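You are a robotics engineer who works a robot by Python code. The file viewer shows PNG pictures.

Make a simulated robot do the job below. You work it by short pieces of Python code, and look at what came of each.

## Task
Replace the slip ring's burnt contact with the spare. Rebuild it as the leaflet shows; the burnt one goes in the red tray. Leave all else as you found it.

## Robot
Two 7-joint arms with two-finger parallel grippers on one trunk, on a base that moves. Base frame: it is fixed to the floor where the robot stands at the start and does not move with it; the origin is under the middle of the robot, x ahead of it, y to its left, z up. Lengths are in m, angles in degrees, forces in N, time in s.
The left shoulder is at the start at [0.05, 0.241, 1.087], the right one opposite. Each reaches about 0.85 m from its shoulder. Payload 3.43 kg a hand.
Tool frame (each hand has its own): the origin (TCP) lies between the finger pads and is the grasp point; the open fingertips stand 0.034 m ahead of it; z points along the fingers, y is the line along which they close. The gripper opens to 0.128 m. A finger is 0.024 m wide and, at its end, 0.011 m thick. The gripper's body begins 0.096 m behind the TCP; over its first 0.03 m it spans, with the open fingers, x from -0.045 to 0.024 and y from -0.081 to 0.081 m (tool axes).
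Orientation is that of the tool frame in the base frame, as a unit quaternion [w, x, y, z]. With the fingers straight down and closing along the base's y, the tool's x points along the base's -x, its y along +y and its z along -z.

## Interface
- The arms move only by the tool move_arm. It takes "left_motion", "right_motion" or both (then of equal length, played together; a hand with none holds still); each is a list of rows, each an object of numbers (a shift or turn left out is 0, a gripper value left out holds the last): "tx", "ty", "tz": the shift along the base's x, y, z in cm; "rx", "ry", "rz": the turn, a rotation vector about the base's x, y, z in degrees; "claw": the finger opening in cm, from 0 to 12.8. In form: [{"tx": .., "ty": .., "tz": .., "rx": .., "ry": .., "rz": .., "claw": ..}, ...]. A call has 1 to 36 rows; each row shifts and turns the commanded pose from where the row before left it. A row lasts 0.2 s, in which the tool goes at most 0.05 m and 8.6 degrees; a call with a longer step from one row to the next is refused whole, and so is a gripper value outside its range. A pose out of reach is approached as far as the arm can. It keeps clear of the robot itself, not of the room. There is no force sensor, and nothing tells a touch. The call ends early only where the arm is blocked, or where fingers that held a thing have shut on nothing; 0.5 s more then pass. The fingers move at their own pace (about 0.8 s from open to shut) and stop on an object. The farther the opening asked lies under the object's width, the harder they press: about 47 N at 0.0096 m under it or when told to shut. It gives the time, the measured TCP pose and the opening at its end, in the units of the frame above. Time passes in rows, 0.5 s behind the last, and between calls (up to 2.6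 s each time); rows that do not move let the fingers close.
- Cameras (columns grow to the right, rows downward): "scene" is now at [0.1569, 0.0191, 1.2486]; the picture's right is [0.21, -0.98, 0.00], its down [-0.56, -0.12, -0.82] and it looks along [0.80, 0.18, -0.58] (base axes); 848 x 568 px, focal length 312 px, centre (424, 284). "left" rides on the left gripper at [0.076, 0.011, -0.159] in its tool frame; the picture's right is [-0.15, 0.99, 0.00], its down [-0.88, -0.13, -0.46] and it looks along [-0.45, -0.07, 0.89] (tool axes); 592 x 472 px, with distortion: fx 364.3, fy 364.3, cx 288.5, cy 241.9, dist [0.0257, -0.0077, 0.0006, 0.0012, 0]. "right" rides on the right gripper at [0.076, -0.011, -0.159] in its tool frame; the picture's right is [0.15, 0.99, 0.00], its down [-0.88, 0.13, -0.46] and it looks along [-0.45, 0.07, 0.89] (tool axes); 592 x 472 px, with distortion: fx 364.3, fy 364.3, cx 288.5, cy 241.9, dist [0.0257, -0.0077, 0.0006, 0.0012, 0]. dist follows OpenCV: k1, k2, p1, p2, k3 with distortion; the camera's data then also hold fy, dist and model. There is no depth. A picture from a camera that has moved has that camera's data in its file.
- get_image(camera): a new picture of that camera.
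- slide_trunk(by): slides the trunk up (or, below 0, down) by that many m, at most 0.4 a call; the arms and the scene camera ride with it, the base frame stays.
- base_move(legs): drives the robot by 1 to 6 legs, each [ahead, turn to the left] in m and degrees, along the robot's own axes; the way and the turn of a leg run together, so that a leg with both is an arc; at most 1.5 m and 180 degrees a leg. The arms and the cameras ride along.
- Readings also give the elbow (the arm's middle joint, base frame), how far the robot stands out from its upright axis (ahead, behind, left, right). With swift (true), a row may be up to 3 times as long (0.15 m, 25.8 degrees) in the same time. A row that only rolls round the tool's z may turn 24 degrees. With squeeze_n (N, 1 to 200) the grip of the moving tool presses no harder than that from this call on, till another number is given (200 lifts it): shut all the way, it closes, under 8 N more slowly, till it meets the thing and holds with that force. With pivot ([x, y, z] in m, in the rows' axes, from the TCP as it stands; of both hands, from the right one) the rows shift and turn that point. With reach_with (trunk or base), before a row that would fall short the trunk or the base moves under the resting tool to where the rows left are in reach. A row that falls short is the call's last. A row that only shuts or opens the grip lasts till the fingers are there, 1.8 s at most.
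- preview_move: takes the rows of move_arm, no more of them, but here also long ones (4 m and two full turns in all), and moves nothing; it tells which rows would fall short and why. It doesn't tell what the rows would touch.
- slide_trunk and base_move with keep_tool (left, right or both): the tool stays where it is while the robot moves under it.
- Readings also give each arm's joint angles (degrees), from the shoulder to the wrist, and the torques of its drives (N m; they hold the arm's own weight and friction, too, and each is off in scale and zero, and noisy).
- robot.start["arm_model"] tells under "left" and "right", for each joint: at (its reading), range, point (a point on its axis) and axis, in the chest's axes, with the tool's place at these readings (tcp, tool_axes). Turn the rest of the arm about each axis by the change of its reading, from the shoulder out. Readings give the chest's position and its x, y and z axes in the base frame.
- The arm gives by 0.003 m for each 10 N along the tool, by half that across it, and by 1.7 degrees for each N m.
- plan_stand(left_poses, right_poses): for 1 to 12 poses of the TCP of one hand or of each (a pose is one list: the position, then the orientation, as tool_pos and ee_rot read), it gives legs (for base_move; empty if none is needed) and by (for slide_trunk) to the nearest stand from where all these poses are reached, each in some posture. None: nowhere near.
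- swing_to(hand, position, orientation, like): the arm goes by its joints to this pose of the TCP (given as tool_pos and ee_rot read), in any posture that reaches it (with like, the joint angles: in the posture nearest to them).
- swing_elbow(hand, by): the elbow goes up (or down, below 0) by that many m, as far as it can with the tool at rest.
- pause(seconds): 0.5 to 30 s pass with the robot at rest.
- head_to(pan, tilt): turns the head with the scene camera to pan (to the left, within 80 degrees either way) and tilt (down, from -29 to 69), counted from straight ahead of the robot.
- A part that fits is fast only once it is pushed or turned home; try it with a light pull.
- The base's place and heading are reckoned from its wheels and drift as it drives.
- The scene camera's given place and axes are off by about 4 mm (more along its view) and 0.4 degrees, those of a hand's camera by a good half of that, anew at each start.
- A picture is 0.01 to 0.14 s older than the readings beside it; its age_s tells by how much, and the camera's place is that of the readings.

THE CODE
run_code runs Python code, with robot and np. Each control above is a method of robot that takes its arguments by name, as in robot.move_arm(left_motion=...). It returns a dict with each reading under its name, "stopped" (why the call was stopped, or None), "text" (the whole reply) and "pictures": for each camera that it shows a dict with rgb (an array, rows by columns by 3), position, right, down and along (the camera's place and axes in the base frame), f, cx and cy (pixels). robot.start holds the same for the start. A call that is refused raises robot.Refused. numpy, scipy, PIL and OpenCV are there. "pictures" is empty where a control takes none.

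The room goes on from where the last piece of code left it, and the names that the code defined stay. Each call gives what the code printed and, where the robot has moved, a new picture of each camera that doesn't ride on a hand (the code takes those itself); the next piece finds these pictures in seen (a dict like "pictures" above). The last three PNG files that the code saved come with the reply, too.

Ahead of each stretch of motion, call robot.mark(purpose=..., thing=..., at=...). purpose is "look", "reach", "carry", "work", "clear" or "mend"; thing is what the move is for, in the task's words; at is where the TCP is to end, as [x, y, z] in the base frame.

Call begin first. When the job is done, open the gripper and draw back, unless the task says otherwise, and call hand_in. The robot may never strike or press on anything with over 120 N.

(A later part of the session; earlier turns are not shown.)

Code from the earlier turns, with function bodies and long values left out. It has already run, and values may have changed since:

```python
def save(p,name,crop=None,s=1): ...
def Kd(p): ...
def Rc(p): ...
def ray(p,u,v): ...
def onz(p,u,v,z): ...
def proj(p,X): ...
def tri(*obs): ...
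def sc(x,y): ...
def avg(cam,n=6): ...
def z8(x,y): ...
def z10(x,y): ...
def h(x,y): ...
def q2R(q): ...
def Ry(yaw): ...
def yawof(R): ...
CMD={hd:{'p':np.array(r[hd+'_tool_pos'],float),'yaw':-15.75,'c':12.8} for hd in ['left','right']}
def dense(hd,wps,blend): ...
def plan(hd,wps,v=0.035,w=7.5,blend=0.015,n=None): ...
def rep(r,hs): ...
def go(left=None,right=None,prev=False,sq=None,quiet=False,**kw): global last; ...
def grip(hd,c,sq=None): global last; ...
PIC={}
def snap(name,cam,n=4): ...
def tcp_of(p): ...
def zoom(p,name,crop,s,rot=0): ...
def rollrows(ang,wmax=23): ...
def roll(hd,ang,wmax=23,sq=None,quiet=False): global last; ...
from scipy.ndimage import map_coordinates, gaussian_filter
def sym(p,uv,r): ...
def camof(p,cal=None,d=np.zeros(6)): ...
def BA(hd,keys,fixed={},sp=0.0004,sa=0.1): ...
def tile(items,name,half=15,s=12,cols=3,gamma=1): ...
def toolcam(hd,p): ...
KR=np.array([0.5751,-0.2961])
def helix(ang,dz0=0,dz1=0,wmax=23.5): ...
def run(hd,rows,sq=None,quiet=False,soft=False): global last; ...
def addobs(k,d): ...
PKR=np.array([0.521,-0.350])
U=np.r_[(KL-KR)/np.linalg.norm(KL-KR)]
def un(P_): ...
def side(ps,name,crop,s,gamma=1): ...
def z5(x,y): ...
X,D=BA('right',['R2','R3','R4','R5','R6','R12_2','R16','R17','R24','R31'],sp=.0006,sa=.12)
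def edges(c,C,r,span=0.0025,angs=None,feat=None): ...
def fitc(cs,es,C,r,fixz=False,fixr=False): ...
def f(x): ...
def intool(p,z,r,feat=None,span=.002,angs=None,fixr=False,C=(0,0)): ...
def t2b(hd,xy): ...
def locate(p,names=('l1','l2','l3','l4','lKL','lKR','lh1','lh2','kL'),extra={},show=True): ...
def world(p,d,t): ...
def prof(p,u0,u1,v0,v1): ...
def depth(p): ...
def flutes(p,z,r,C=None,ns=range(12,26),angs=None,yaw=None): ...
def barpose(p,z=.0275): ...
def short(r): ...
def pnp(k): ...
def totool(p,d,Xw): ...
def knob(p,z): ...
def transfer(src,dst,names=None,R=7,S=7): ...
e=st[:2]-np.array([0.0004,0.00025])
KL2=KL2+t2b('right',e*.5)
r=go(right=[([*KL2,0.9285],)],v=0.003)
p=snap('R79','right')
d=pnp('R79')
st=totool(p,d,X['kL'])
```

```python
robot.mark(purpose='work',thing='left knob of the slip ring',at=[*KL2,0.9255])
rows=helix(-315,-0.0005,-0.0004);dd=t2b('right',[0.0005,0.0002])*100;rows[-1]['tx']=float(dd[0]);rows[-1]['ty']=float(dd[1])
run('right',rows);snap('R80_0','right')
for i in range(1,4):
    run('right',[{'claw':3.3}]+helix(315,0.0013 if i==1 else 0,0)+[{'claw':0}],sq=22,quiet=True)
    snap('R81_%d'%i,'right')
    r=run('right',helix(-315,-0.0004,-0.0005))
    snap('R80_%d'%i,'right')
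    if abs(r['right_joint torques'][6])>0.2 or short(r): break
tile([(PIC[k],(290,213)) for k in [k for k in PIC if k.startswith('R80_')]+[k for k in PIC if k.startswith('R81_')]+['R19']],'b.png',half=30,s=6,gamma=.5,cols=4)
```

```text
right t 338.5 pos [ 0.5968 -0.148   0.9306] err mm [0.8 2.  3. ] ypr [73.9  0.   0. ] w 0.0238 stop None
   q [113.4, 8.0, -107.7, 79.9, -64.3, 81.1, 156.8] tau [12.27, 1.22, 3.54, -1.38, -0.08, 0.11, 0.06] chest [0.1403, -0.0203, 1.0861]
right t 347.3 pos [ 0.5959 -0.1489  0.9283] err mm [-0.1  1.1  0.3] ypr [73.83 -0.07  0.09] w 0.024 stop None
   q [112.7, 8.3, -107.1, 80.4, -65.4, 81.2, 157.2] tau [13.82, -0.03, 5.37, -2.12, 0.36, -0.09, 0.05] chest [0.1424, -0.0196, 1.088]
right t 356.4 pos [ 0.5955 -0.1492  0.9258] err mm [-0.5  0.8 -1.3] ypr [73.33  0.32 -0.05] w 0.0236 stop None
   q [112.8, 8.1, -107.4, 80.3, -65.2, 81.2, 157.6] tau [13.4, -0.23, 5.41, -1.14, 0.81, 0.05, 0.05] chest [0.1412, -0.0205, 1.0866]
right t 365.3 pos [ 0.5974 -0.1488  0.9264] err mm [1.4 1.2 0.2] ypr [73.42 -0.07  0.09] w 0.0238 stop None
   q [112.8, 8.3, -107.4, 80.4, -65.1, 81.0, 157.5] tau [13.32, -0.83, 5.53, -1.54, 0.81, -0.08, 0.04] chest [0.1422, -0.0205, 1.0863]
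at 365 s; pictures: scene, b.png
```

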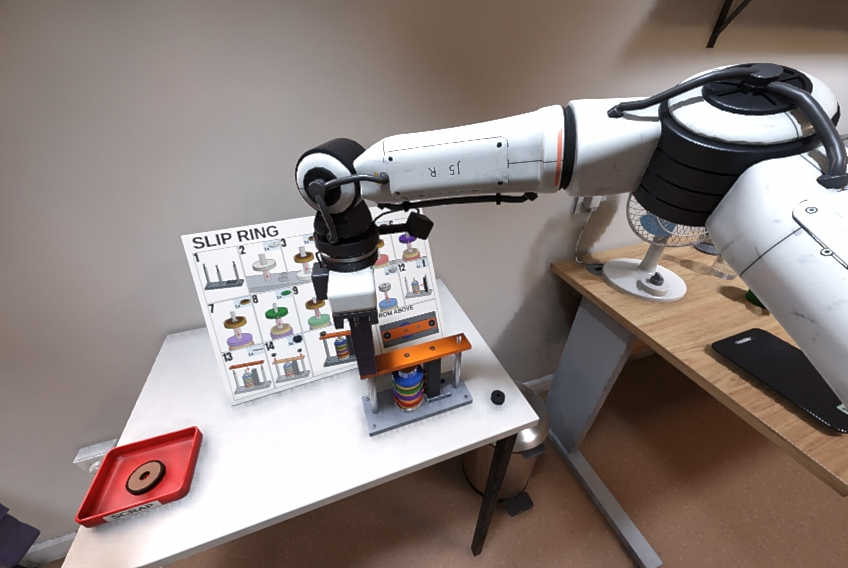

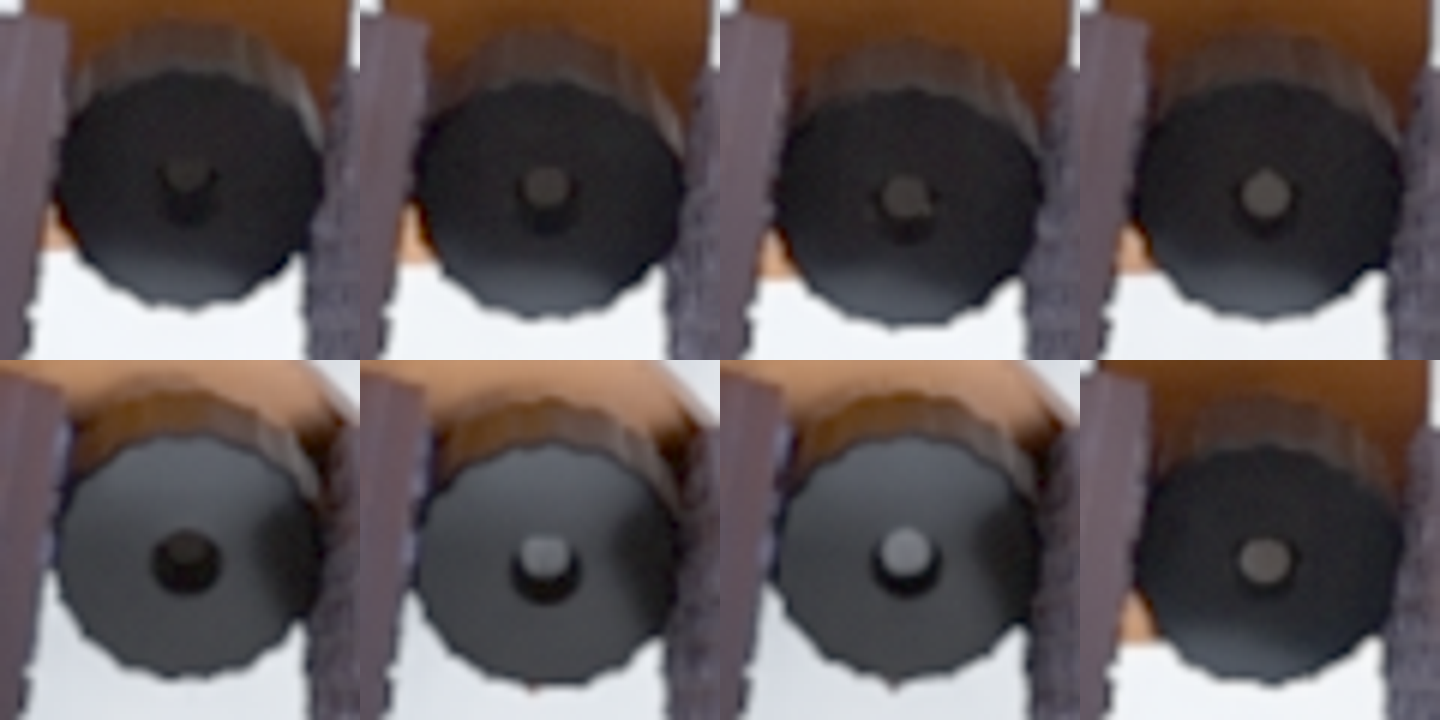

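```python
run('right',[{'claw':3.3}]+helix(320)+[{'claw':0}],sq=45,quiet=True)
snap('R82_s','right')
r=run('right',helix(-255,-0.0003,-0.0003));snap('R82_0','right');ks=['R82_s','R82_0']
for i in range(1,4):
    if abs(r['right_joint torques'][6])>0.27: break
    r=run('right',[{'rz':-8},{'rz':-8},{'rz':-7}]);snap('R82_%d'%i,'right');ks.append('R82_%d'%i)
tile([(PIC[k],(290,213)) for k in ks+['R19']],'b.png',half=30,s=7,gamma=.5,cols=3)
```

```text
right t 373.6 pos [ 0.5953 -0.1477  0.9253] err mm [-0.7  2.3 -0.3] ypr [139.04   0.     0.  ] w 0.0233 stop None
   q [107.5, 9.3, -100.4, 80.6, -71.7, 85.9, 94.3] tau [13.98, -0.54, 5.95, -2.04, 0.21, -0.62, 0.19] chest [0.141, -0.0209, 1.0873]
right t 374.6 pos [ 0.5958 -0.1475  0.9253] err mm [-0.2  2.5 -0.3] ypr [116.4   -0.04   0.16] w 0.0237 stop None
   q [108.8, 9.1, -102.1, 80.5, -70.1, 84.6, 116.3] tau [13.92, 0.36, 5.17, -1.98, 0.15, -0.03, 0.32] chest [0.1411, -0.0207, 1.0872]
at 375 s; pictures: scene, b.png
```

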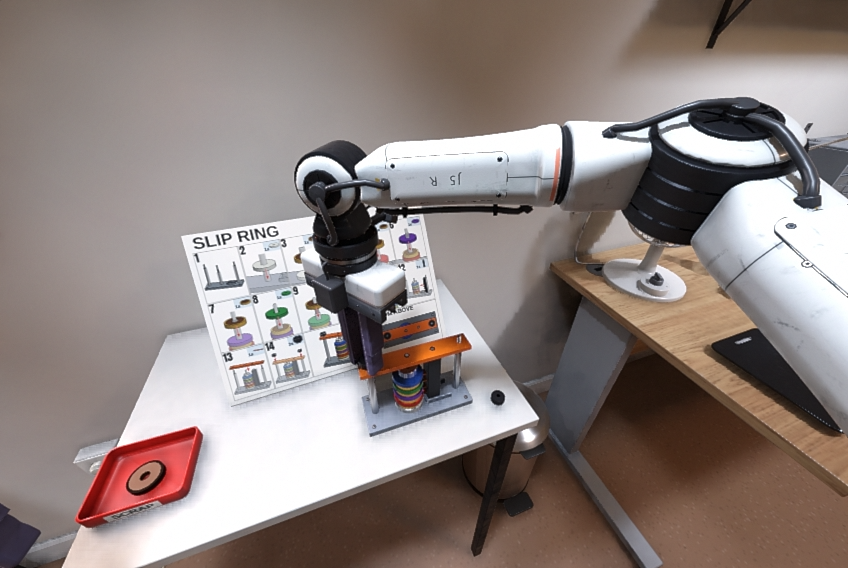

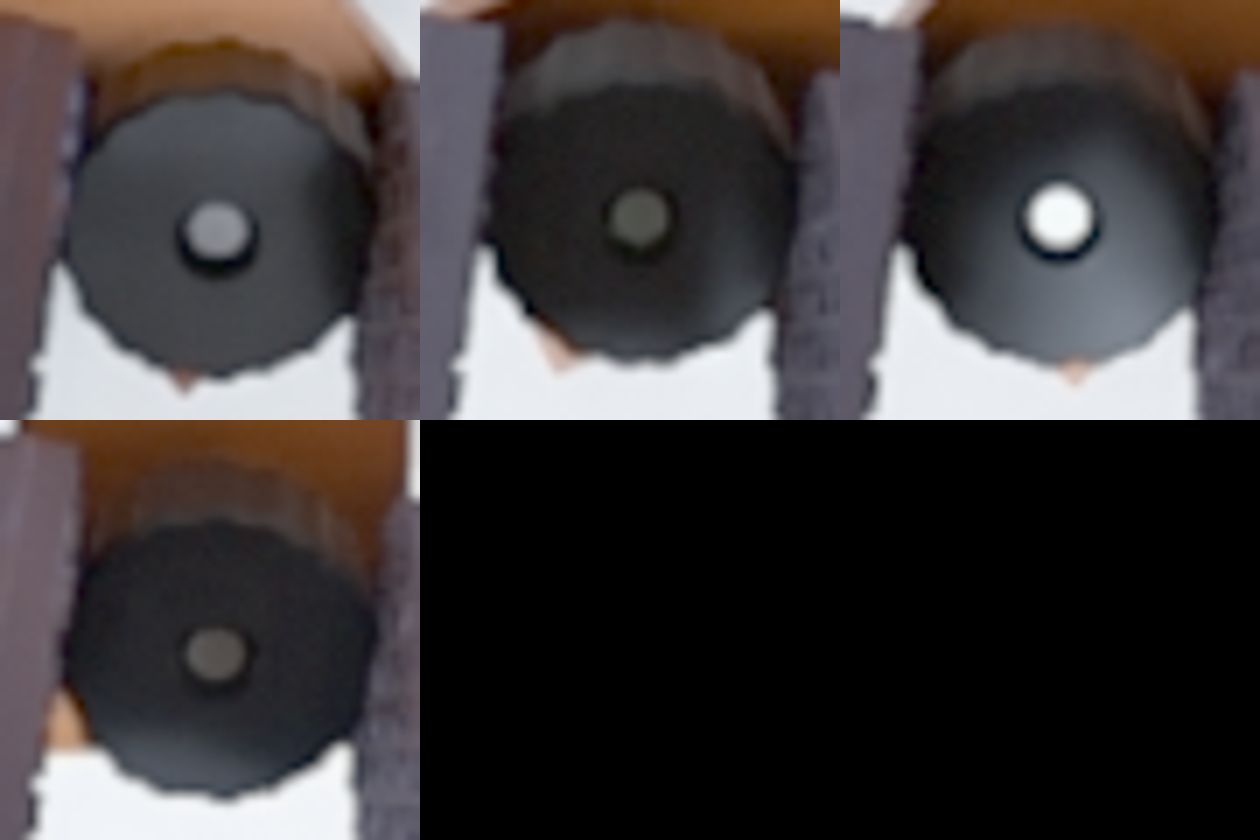

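```python
r=run('right',[{'rz':-8}]);snap('R83','right')
def kfl(k):
    p=PIC[k];C=intool(p,.021,.012,[-1,-1,-1],angs=np.arange(125,236,3),fixr=False)[0][:2]/1e3
    C=onz(toolcam('right',p),*sym(p,(290.6,213.8),3.5),.022)[:2]
    return flutes(p,.021,.0121,C,ns=[16,18,20],angs=np.arange(130,231,1.))
for k in ['R82_0','R82_1','R83']: print(k,kfl(k))
tile([(PIC[k],(290,213)) for k in ['R82_0','R82_1','R83']],'b.png',half=30,s=8,gamma=.5,cols=3)
```

```text
right t 375.6 pos [ 0.5949 -0.1475  0.9248] err mm [-1.1  2.5 -0.8] ypr [108.14  -0.19   0.13] w 0.0234 stop None
   q [109.2, 9.0, -102.7, 80.5, -69.4, 84.1, 124.4] tau [16.18, 2.39, 6.12, -3.2, -0.46, 0.58, -0.05] chest [0.1414, -0.0206, 1.0872]
R82_0 [(0.166, 18, -2.8, 1.9), (0.117, 20, -1.5, 14.6)]
R82_1 [(0.165, 20, -3.3, 11.7), (0.158, 18, -4.3, 0.7)]
R83 [(0.215, 18, 7.5, 0.6), (0.153, 20, 8.3, 9.8)]
at 376 s; pictures: scene, b.png
```

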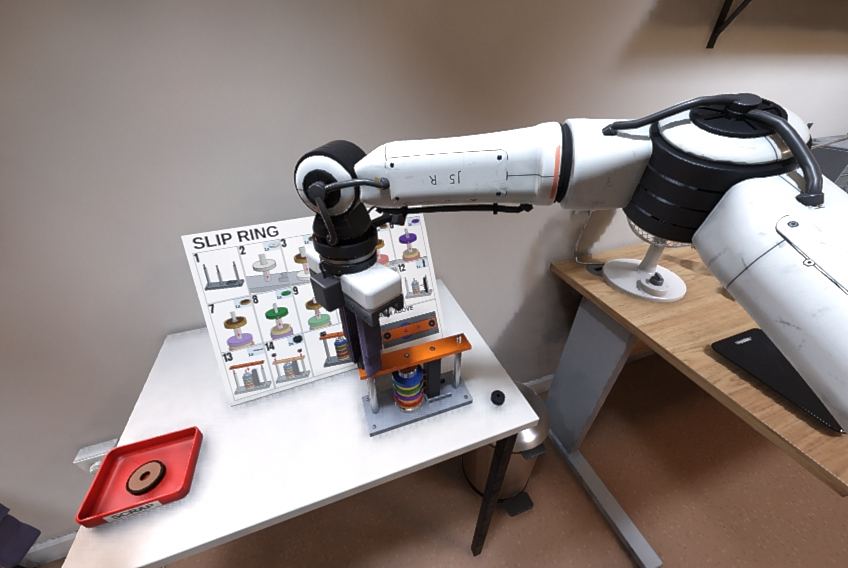

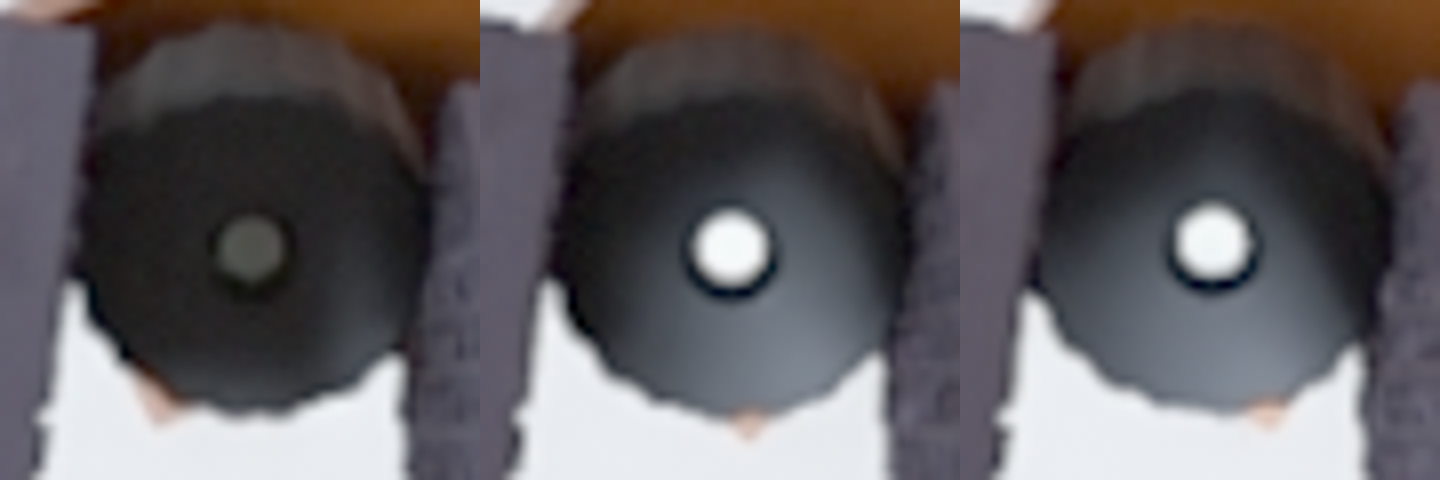

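```python
xy=CMD['right']['p'][:2]
robot.mark(purpose='clear',thing='left knob of the slip ring',at=[*xy,0.96])
grip('right',3.8);snap('R84','right')
for k in ['R18','R19','R84']:
    p=PIC[k];C=onz(toolcam('right',p),*sym(p,sym(p,(290.3,215.3),3.5),3.5),.022)[:2];print(k,C*1e3,flutes(p,.021,.0121,C,ns=[18],angs=np.arange(130,231,1.)))
PK2=PKR+np.array([0.0005,-0.0012])
robot.mark(purpose='reach',thing='right knob of the slip ring',at=[*PK2,0.80])
run('right',helix(165,0.015,0.02),quiet=True)
r=go(right=[([*(xy-U*.02),0.968],-75),([*PK2,0.968],12),([*PK2,0.92],20),([*PK2,0.806],)],v=0.03,w=8.2,blend=0.018);print(short(r))
p=snap('R85','right');print(knob(p,.0265),knob(PIC['R15'],.019))
tile([(PIC[k],(290,210)) for k in ['R18','R84','R85']],'a.png',half=40,s=6,gamma=.5)
```

```text
right t 377.0 pos [ 0.595  -0.1476  0.9248] err mm [-1.   2.4 -0.8] ypr [108.07  -0.19   0.13] w 0.0379 stop None
   q [109.2, 9.0, -102.7, 80.3, -69.4, 84.2, 124.4] tau [13.63, 0.35, 5.44, -1.67, -0.07, -0.11, 0.03] chest [0.1412, -0.0207, 1.0872]
R18 [-0.3171  0.12  ] [(0.114, 18, -9.3, 1.3)]
R19 [-0.7536  0.0227] [(0.166, 18, 8.1, 3.6)]
R84 [-0.3171  0.12  ] [(0.052, 18, 4.5, 3.6)]
right t 383.5 pos [ 0.521  -0.3475  0.8048] err mm [-0.5  3.7 -1.2] ypr [19.58  0.09  0.13] w 0.0379 stop None
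   q [83.2, 46.8, -89.8, 103.7, -95.6, 86.5, -158.3] tau [12.0, 0.36, 6.08, 0.72, -0.03, -0.07, 0.04] chest [0.1413, -0.02, 1.0877]
False
(array([ 0.1 , -0.33, 26.5 ,  3.33]), 0.06, 72) (array([-0.12,  0.23, 19.  ,  3.31]), 0.05, 72)
at 383 s; pictures: scene, a.png
```

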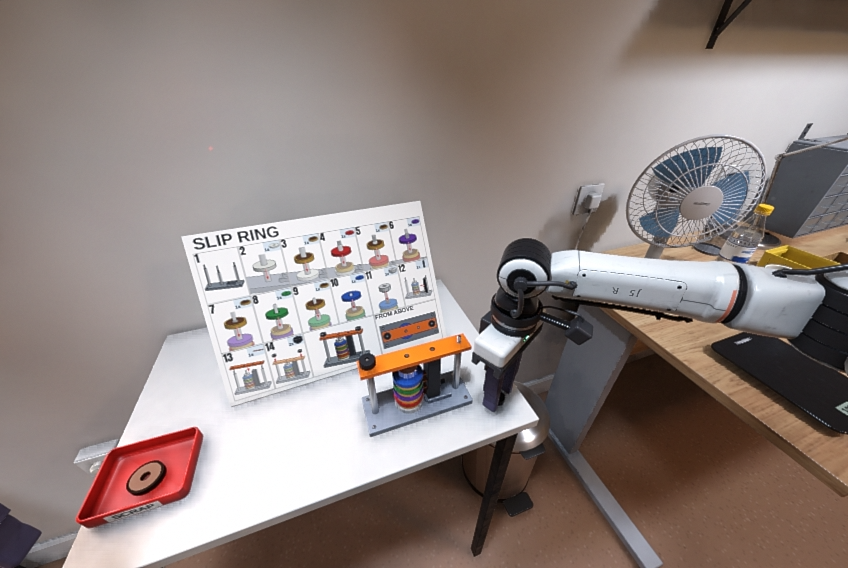

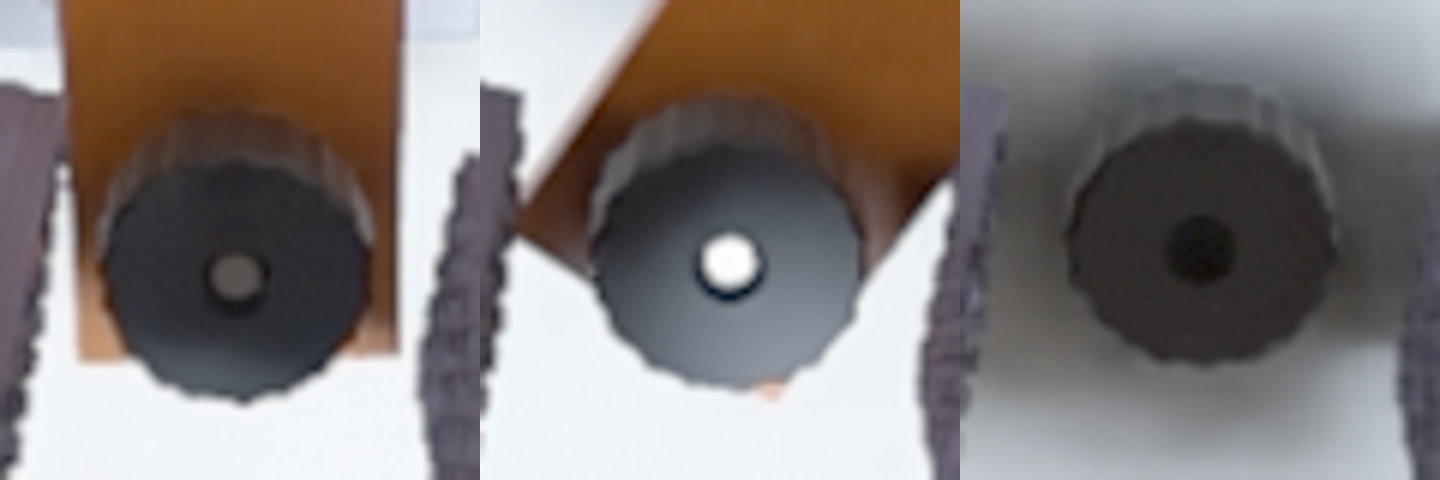

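```python
xy=PK2+t2b('right',[0.0002,-0.0004])
go(right=[([*xy,0.8005],None,3.4)],v=0.004)
grip('right',0,sq=22)
p=snap('R86','right');print(knob(p,.021))
KR2=KR+np.array([0.0003,-0.0013])
robot.mark(purpose='carry',thing='right knob of the slip ring',at=[*KR2,0.929])
r=go(right=[([*xy,0.962],),([*KR2,0.965],),([*KR2,0.9445],)],v=0.025,blend=0.015);print(short(r))
p=snap('R87','right');hk=knob(p,.0215);print(hk);save(p,'b.png',s=2)
transfer('R12_2','R87',names=['sFR','sBR','sFL','sh','l3','l4','lKR','l1','lKL']);d=pnp('R87');st=totool(p,d,X['kR']);print('stud in tool',st*1e3)
for k in ['R12_1','R9']:
    transfer('R12_2',k,names=['sFR','sBR','sFL','sh','l3','l4','lKR','l1','lKL']);dd=pnp(k);print('ref',totool(PIC[k],dd,X['kR'])*1e3,knob(PIC[k],.0205))
```

```text
right t 384.4 pos [ 0.5194 -0.3492  0.7991] err mm [-2.   2.4 -1.4] ypr [19.56 -0.02  0.11] w 0.0341 stop None
   q [82.7, 46.9, -90.0, 103.7, -96.0, 86.0, -158.4] tau [12.04, -0.48, 5.96, 0.6, 0.03, -0.03, 0.0] chest [0.1413, -0.02, 1.0877]
right t 385.7 pos [ 0.5194 -0.3491  0.7991] err mm [-2.   2.5 -1.4] ypr [19.56 -0.02  0.11] w 0.0238 stop None
   q [82.7, 46.9, -90.0, 103.7, -96.0, 86.0, -158.4] tau [11.82, -0.07, 6.09, 0.64, 0.04, -0.06, 0.01] chest [0.1413, -0.02, 1.0877]
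(array([-0.36,  0.41, 21.  ,  3.27]), 0.06, 72)
right t 388.6 pos [ 0.5737 -0.2952  0.9433] err mm [-1.7  2.2 -1.2] ypr [19.56 -0.02  0.11] w 0.0238 stop None
   q [97.1, 32.2, -83.2, 90.0, -83.8, 100.5, -156.6] tau [13.52, -1.21, 5.94, -0.78, 0.0, 0.02, -0.05] chest [0.1417, -0.0197, 1.0869]
False
(array([-0.64,  0.27, 21.5 ,  3.22]), 0.09, 72)
R87 ['sFR', 'sFL', 'sh', 'l3', 'l4', 'lKR', 'l1', 'lKL']
d mm [-2.19  0.84 -1.69] deg [ 0.16 -0.05 -0.26] max res px 0.42
stud in tool [-1.4166 -0.095  38.7807]
R12_1 ['sFR', 'sFL', 'sh', 'l3', 'l4', 'lKR', 'l1', 'lKL']
d mm [-0.72 -0.44 -3.61] deg [0.14 0.36 0.1 ] max res px 0.28
ref [-0.5095  0.2588 24.1553] (array([-1.17,  0.24, 20.5 ,  3.25]), 0.08, 72)
R9 ['sFR', 'sBR', 'sFL', 'sh', 'l3', 'l4', 'lKR', 'l1', 'lKL']
d mm [-0.25 -0.43 -2.8 ] deg [ 0.3  -0.12  0.24] max res px 0.26
ref [ 0.1414  0.4289 22.172 ] (array([-0.87,  0.33, 20.5 ,  2.88]), 0.16, 71)
at 389 s; pictures: scene, b.png
```

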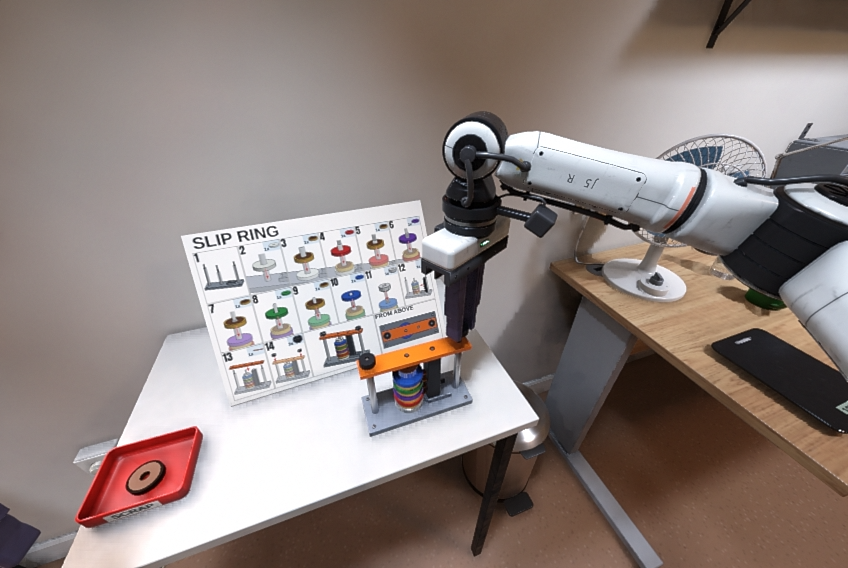

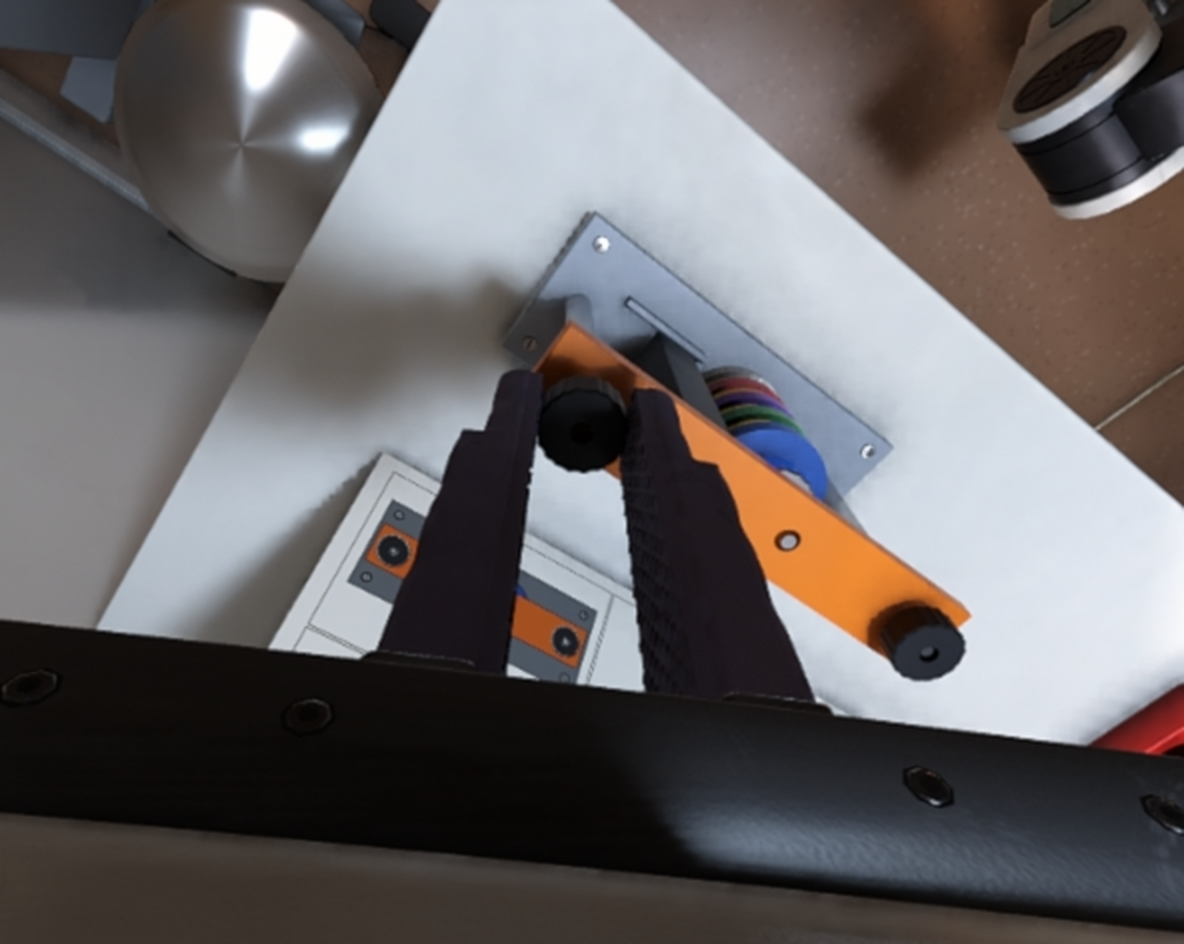

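```python
NM=['sFR','sBR','sFL','sh','l3','l4','lKR','l1','lKL']
KR2=KR2+t2b('right',[-0.0011,-0.0002])
go(right=[([*KR2,0.9428],)],v=0.001)
p=snap('R88','right');transfer('R12_2','R88',names=NM);d=pnp('R88');st=totool(p,d,X['kR']);print('stud in tool',st*1e3)
e=st[:2]-np.array([-0.0001,0.00028]);print(e*1e3)
if np.linalg.norm(e)<0.0007:
    KR2=KR2+t2b('right',e*.6)
    r=go(right=[([*KR2,0.9368],)],v=0.003)
    assert r['right_joint torques'][0]>12
    r=go(right=[([*KR2,0.9285],)],v=0.003)
    p=snap('R89','right');transfer('R12_2','R89',names=NM);d=pnp('R89');st=totool(p,d,X['kR']);print('stud in tool',st*1e3,knob(p,.02))
    tile([(PIC[k],(290,210)) for k in ['R12_1','R12_2','R89']],'a.png',half=40,s=6,gamma=.5)
```

```text
right t 389.6 pos [ 0.5757 -0.2947  0.9408] err mm [-0.8  2.5 -2. ] ypr [19.58 -0.02  0.11] w 0.0238 stop None
   q [96.9, 31.9, -83.3, 89.7, -84.0, 100.3, -156.7] tau [13.29, -0.29, 5.86, -0.23, -0.02, -0.1, 0.02] chest [0.1417, -0.0197, 1.0869]
R88 ['sFR', 'sFL', 'sh', 'l3', 'l4', 'lKR', 'l1', 'lKL']
d mm [-1.65  1.35 -1.92] deg [ 0.12 -0.04 -0.18] max res px 0.27
stud in tool [ 0.3356 -0.1741 36.8431]
[ 0.4356 -0.4541]
right t 390.6 pos [ 0.5745 -0.2957  0.9364] err mm [-1.8  1.9 -0.4] ypr [19.56 -0.02  0.11] w 0.0238 stop None
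   q [96.4, 32.1, -83.5, 90.0, -84.4, 99.8, -156.7] tau [13.39, -0.33, 6.01, -0.19, -0.01, -0.1, -0.02] chest [0.1416, -0.0197, 1.0869]
right t 391.7 pos [ 0.5752 -0.2955  0.9301] err mm [-1.1  2.1  1.6] ypr [19.56 -0.02  0.11] w 0.0238 stop None
   q [95.7, 32.2, -83.8, 90.2, -84.9, 99.2, -156.7] tau [11.32, -0.85, 4.89, -0.44, 0.01, -0.25, -0.05] chest [0.1414, -0.0196, 1.087]
R89 ['sFR', 'sFL', 'sh', 'l3', 'l4', 'lKR', 'l1', 'lKL']
d mm [-1.35  1.24  0.86] deg [ 0.12 -0.02 -0.25] max res px 0.27
stud in tool [ 0.3009  0.3249 25.3235] (array([ 0.07,  0.24, 20.  ,  3.2 ]), 0.1, 72)
at 392 s; pictures: scene, a.png
```

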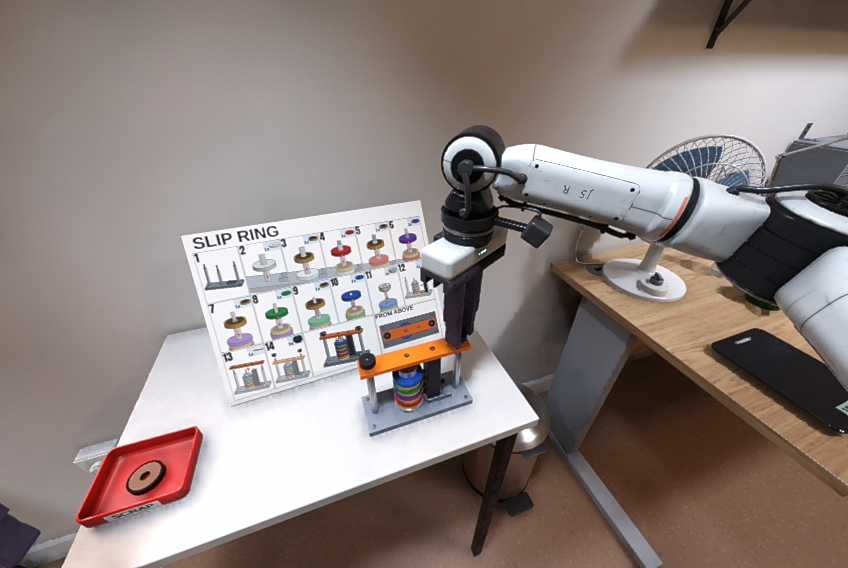

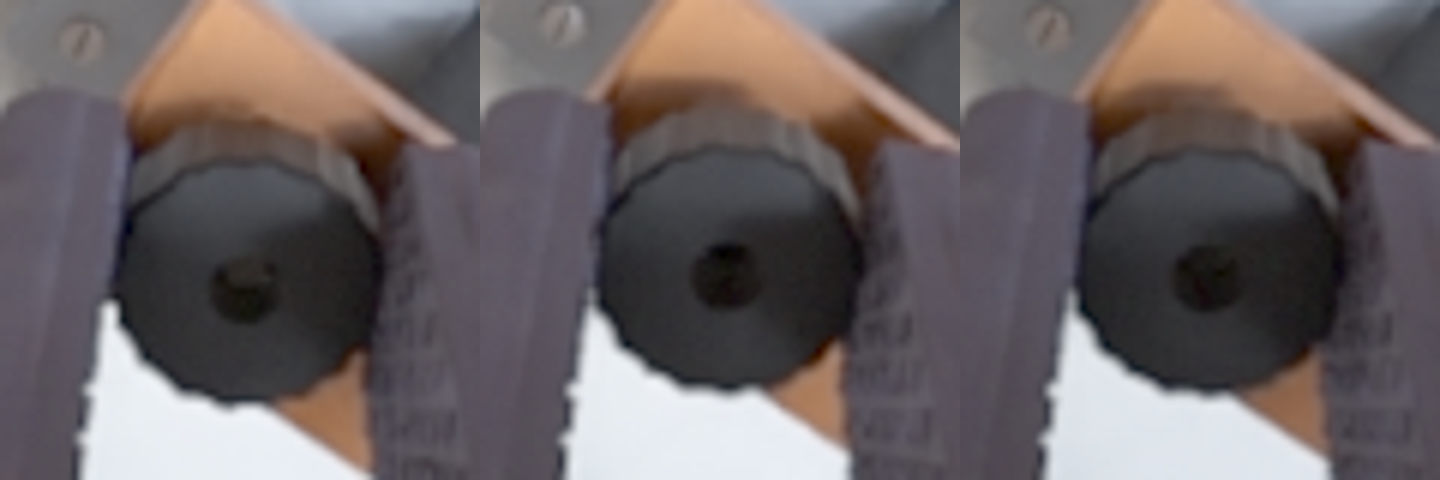

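```python
robot.mark(purpose='work',thing='right knob of the slip ring',at=[*KR2,0.9265])
run('right',helix(-315,-0.0002,-0.0003));snap('R90_0','right')
for i in range(1,4):
    run('right',[{'claw':3.3}]+helix(315,0.002 if i==1 else 0,0)+[{'claw':0}],sq=22,quiet=True)
    snap('R91_%d'%i,'right')
    r=run('right',helix(-315,-0.0004,-0.0005))
    snap('R90_%d'%i,'right')
    if abs(r['right_joint torques'][6])>0.2 or short(r): break
tile([(PIC[k],(290,213)) for k in [k for k in PIC if k.startswith('R90_')]+[k for k in PIC if k.startswith('R91_')]+['R7']],'b.png',half=30,s=6,gamma=.5,cols=4)
```

```text
right t 395.3 pos [ 0.5749 -0.2941  0.9299] err mm [-1.4  3.5  1.9] ypr [64.84  0.    0.  ] w 0.0238 stop None
   q [104.7, 32.3, -96.6, 90.5, -77.7, 91.2, 157.1] tau [12.13, -1.35, 4.71, -0.75, 0.01, -0.23, 0.04] chest [0.141, -0.0195, 1.0872]
right t 404.2 pos [ 0.5748 -0.2946  0.9295] err mm [-1.5  3.   0.4] ypr [64.84  0.19  0.12] w 0.0238 stop None
   q [104.9, 32.1, -96.9, 90.3, -77.4, 91.2, 157.1] tau [12.84, -1.89, 5.48, -1.02, 0.02, -0.29, -0.02] chest [0.1411, -0.0196, 1.0871]
right t 413.5 pos [ 0.5742 -0.2954  0.9286] err mm [-2.1  2.2  0.4] ypr [64.58 -0.16  0.04] w 0.0236 stop None
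   q [104.7, 32.4, -96.7, 90.3, -77.4, 91.1, 157.0] tau [12.91, -0.07, 4.72, -1.88, -0.75, 0.29, 0.05] chest [0.1424, -0.0212, 1.0865]
right t 422.8 pos [ 0.5746 -0.2948  0.9271] err mm [-1.7  2.8 -0.2] ypr [64.84 -0.22  0.13] w 0.0241 stop None
   q [104.0, 32.4, -96.0, 90.5, -78.0, 91.3, 157.0] tau [12.9, -1.36, 5.11, -0.75, 0.1, -0.12, 0.03] chest [0.1417, -0.0203, 1.087]
at 423 s; pictures: scene, b.png
```

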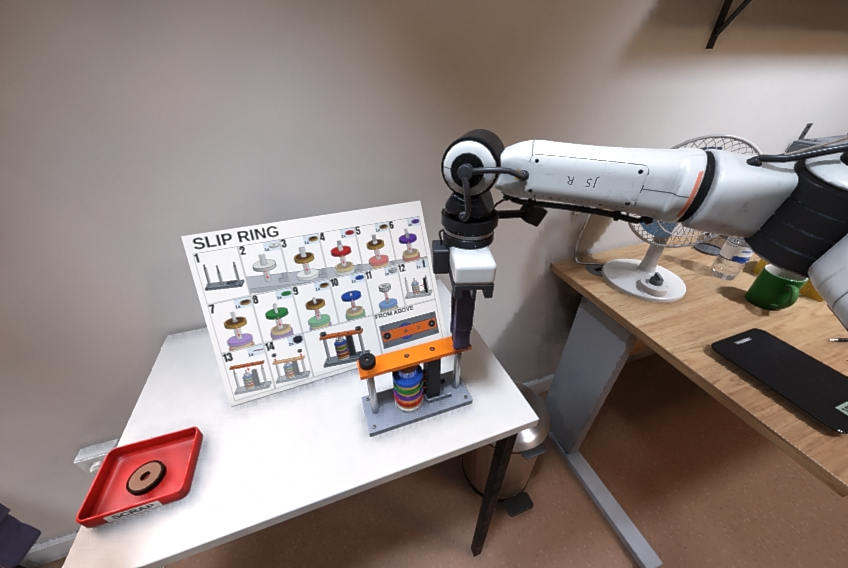

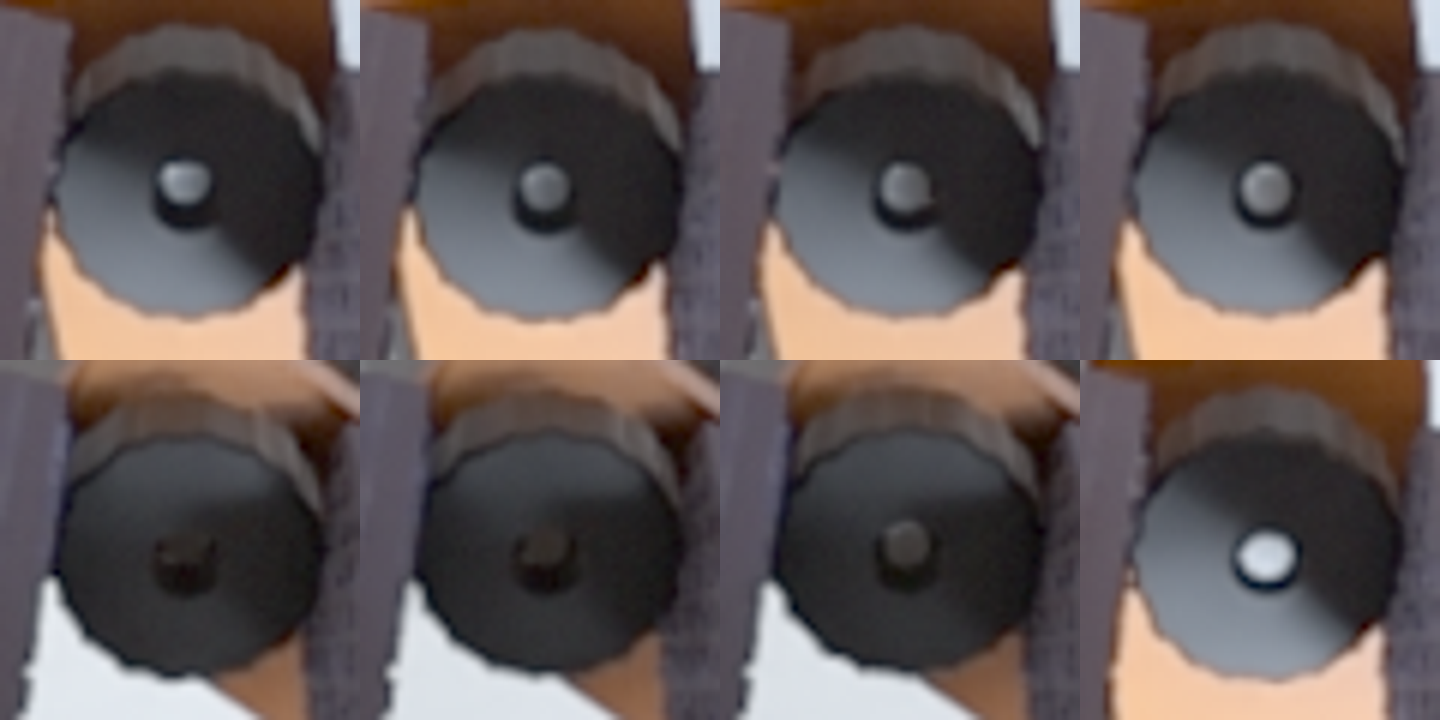

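```python
run('right',[{'claw':3.3}]+helix(317,-0.0004,0)+[{'claw':0}],sq=45,quiet=True)
snap('R92_s','right')
r=run('right',helix(-262,-0.0003,-0.0003));snap('R92_0','right');ks=['R92_s','R92_0']
for i,a in enumerate([-13,-9,-13]):
    r=run('right',[{'rz':a/2},{'rz':a/2}]);snap('R92_%d'%(i+1),'right');ks.append('R92_%d'%(i+1))
    if abs(r['right_joint torques'][6])>0.27: break
def kfl(k):
    p=PIC[k];g=gaussian_filter(p['rgb'].astype(float).mean(2),2)[208:221,287:295];v,u=np.unravel_index(np.argmax(g),g.shape)
    C=onz(toolcam('right',p),*sym(p,(u+287,v+208),3.5),.022)[:2]
    return C*1e3,flutes(p,.021,.0121,C,ns=[18],angs=np.arange(130,231,1.))
for k in ks+['R6','R7']: print(k,kfl(k))
tile([(PIC[k],(290,213)) for k in ks+['R7']],'b.png',half=30,s=7,gamma=.5,cols=3)
```

```text
right t 430.5 pos [ 0.5741 -0.2938  0.926 ] err mm [-2.2  3.8 -0.3] ypr [120.57  -0.16  -0.04] w 0.0233 stop None
   q [101.8, 32.5, -93.0, 90.6, -79.9, 93.2, 101.7] tau [13.57, 0.08, 5.84, -1.1, 0.02, -0.16, 0.53] chest [0.1413, -0.0196, 1.0869]
right t 431.2 pos [ 0.5743 -0.294   0.926 ] err mm [-2.   3.6 -0.3] ypr [107.25  -0.18   0.14] w 0.0236 stop None
   q [102.1, 32.6, -93.5, 90.6, -79.6, 92.8, 114.9] tau [13.91, -0.7, 5.69, -1.02, 0.02, -0.02, 0.3] chest [0.1414, -0.0196, 1.0869]
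R92_s (array([-0.0599, -0.0304]), [(0.127, 18, 4.4, 17.2)])
R92_0 (array([0.2796, 0.2517]), [(0.171, 18, 7.7, 12.9)])
R92_1 (array([-0.0497,  0.2681]), [(0.18, 18, -4.9, 12.2)])
R6 (array([-0.0876,  0.3357]), [(0.154, 18, 7.2, 2.7)])
R7 (array([-0.4256,  0.2059]), [(0.16, 18, 6.4, 3.6)])
at 431 s; pictures: scene, b.png
```

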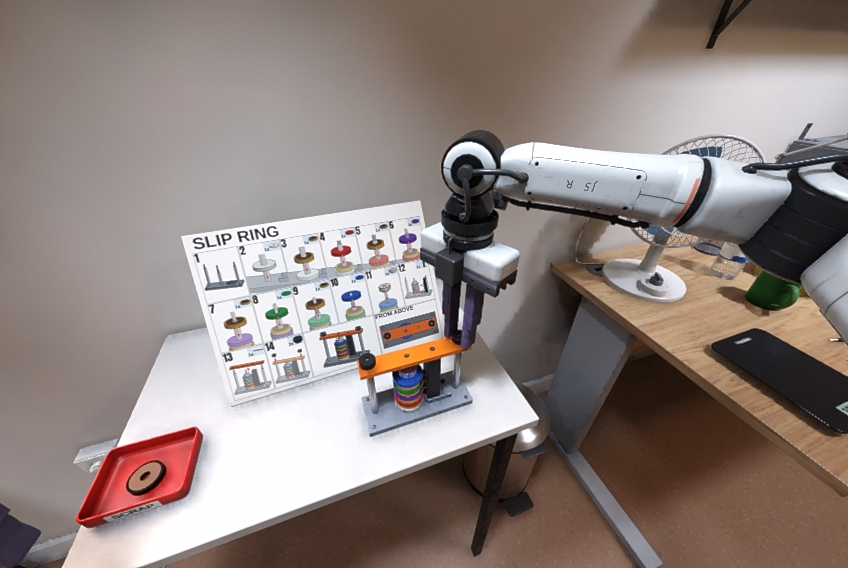

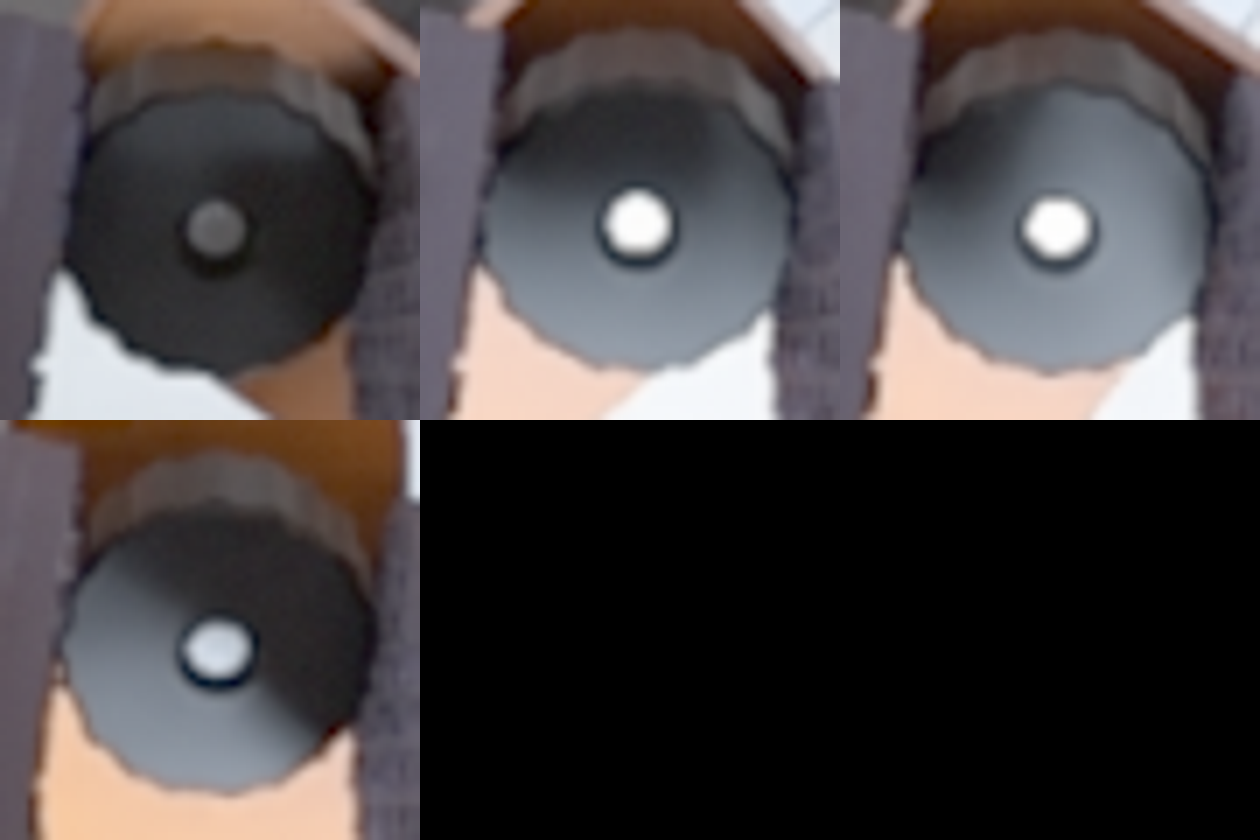

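```python
xy=CMD['right']['p'][:2]
robot.mark(purpose='clear',thing='slip ring',at=[0.47,-0.32,0.985])
grip('right',4.5)
r=go(right=[([*xy,0.975],-225),([0.47,-0.32,0.985],-100,7)],v=0.03,w=8.2,blend=0.02)
p=snap('Rend','right');save(p,'a.png',s=2)
s=snap('Send','scene',8)
side([PIC['S2'],s],'b.png',(345,315,485,445),5)
side([PIC['S2'],s],'c.png',(60,180,460,540),1.8)
```

```text
right t 431.9 pos [ 0.5742 -0.2941  0.9259] err mm [-2.1  3.5 -0.4] ypr [106.83  -0.34   0.11] w 0.0446 stop None
   q [102.1, 32.6, -93.5, 90.6, -79.6, 92.8, 115.4] tau [13.66, -1.49, 5.91, -1.12, 0.04, -0.02, 0.04] chest [0.1413, -0.0196, 1.0869]
right t 436.5 pos [ 0.4693 -0.3169  0.9851] err mm [-0.7  3.1  0.1] ypr [-100.14   -0.15    0.18] w 0.0697 stop None
   q [103.7, 47.6, -81.0, 112.3, -73.9, 103.8, -28.2] tau [10.33, -1.21, 5.6, -1.32, 0.0, -0.14, -0.02] chest [0.1414, -0.0195, 1.0866]
at 436 s; pictures: scene, a.png, b.png, c.png
```

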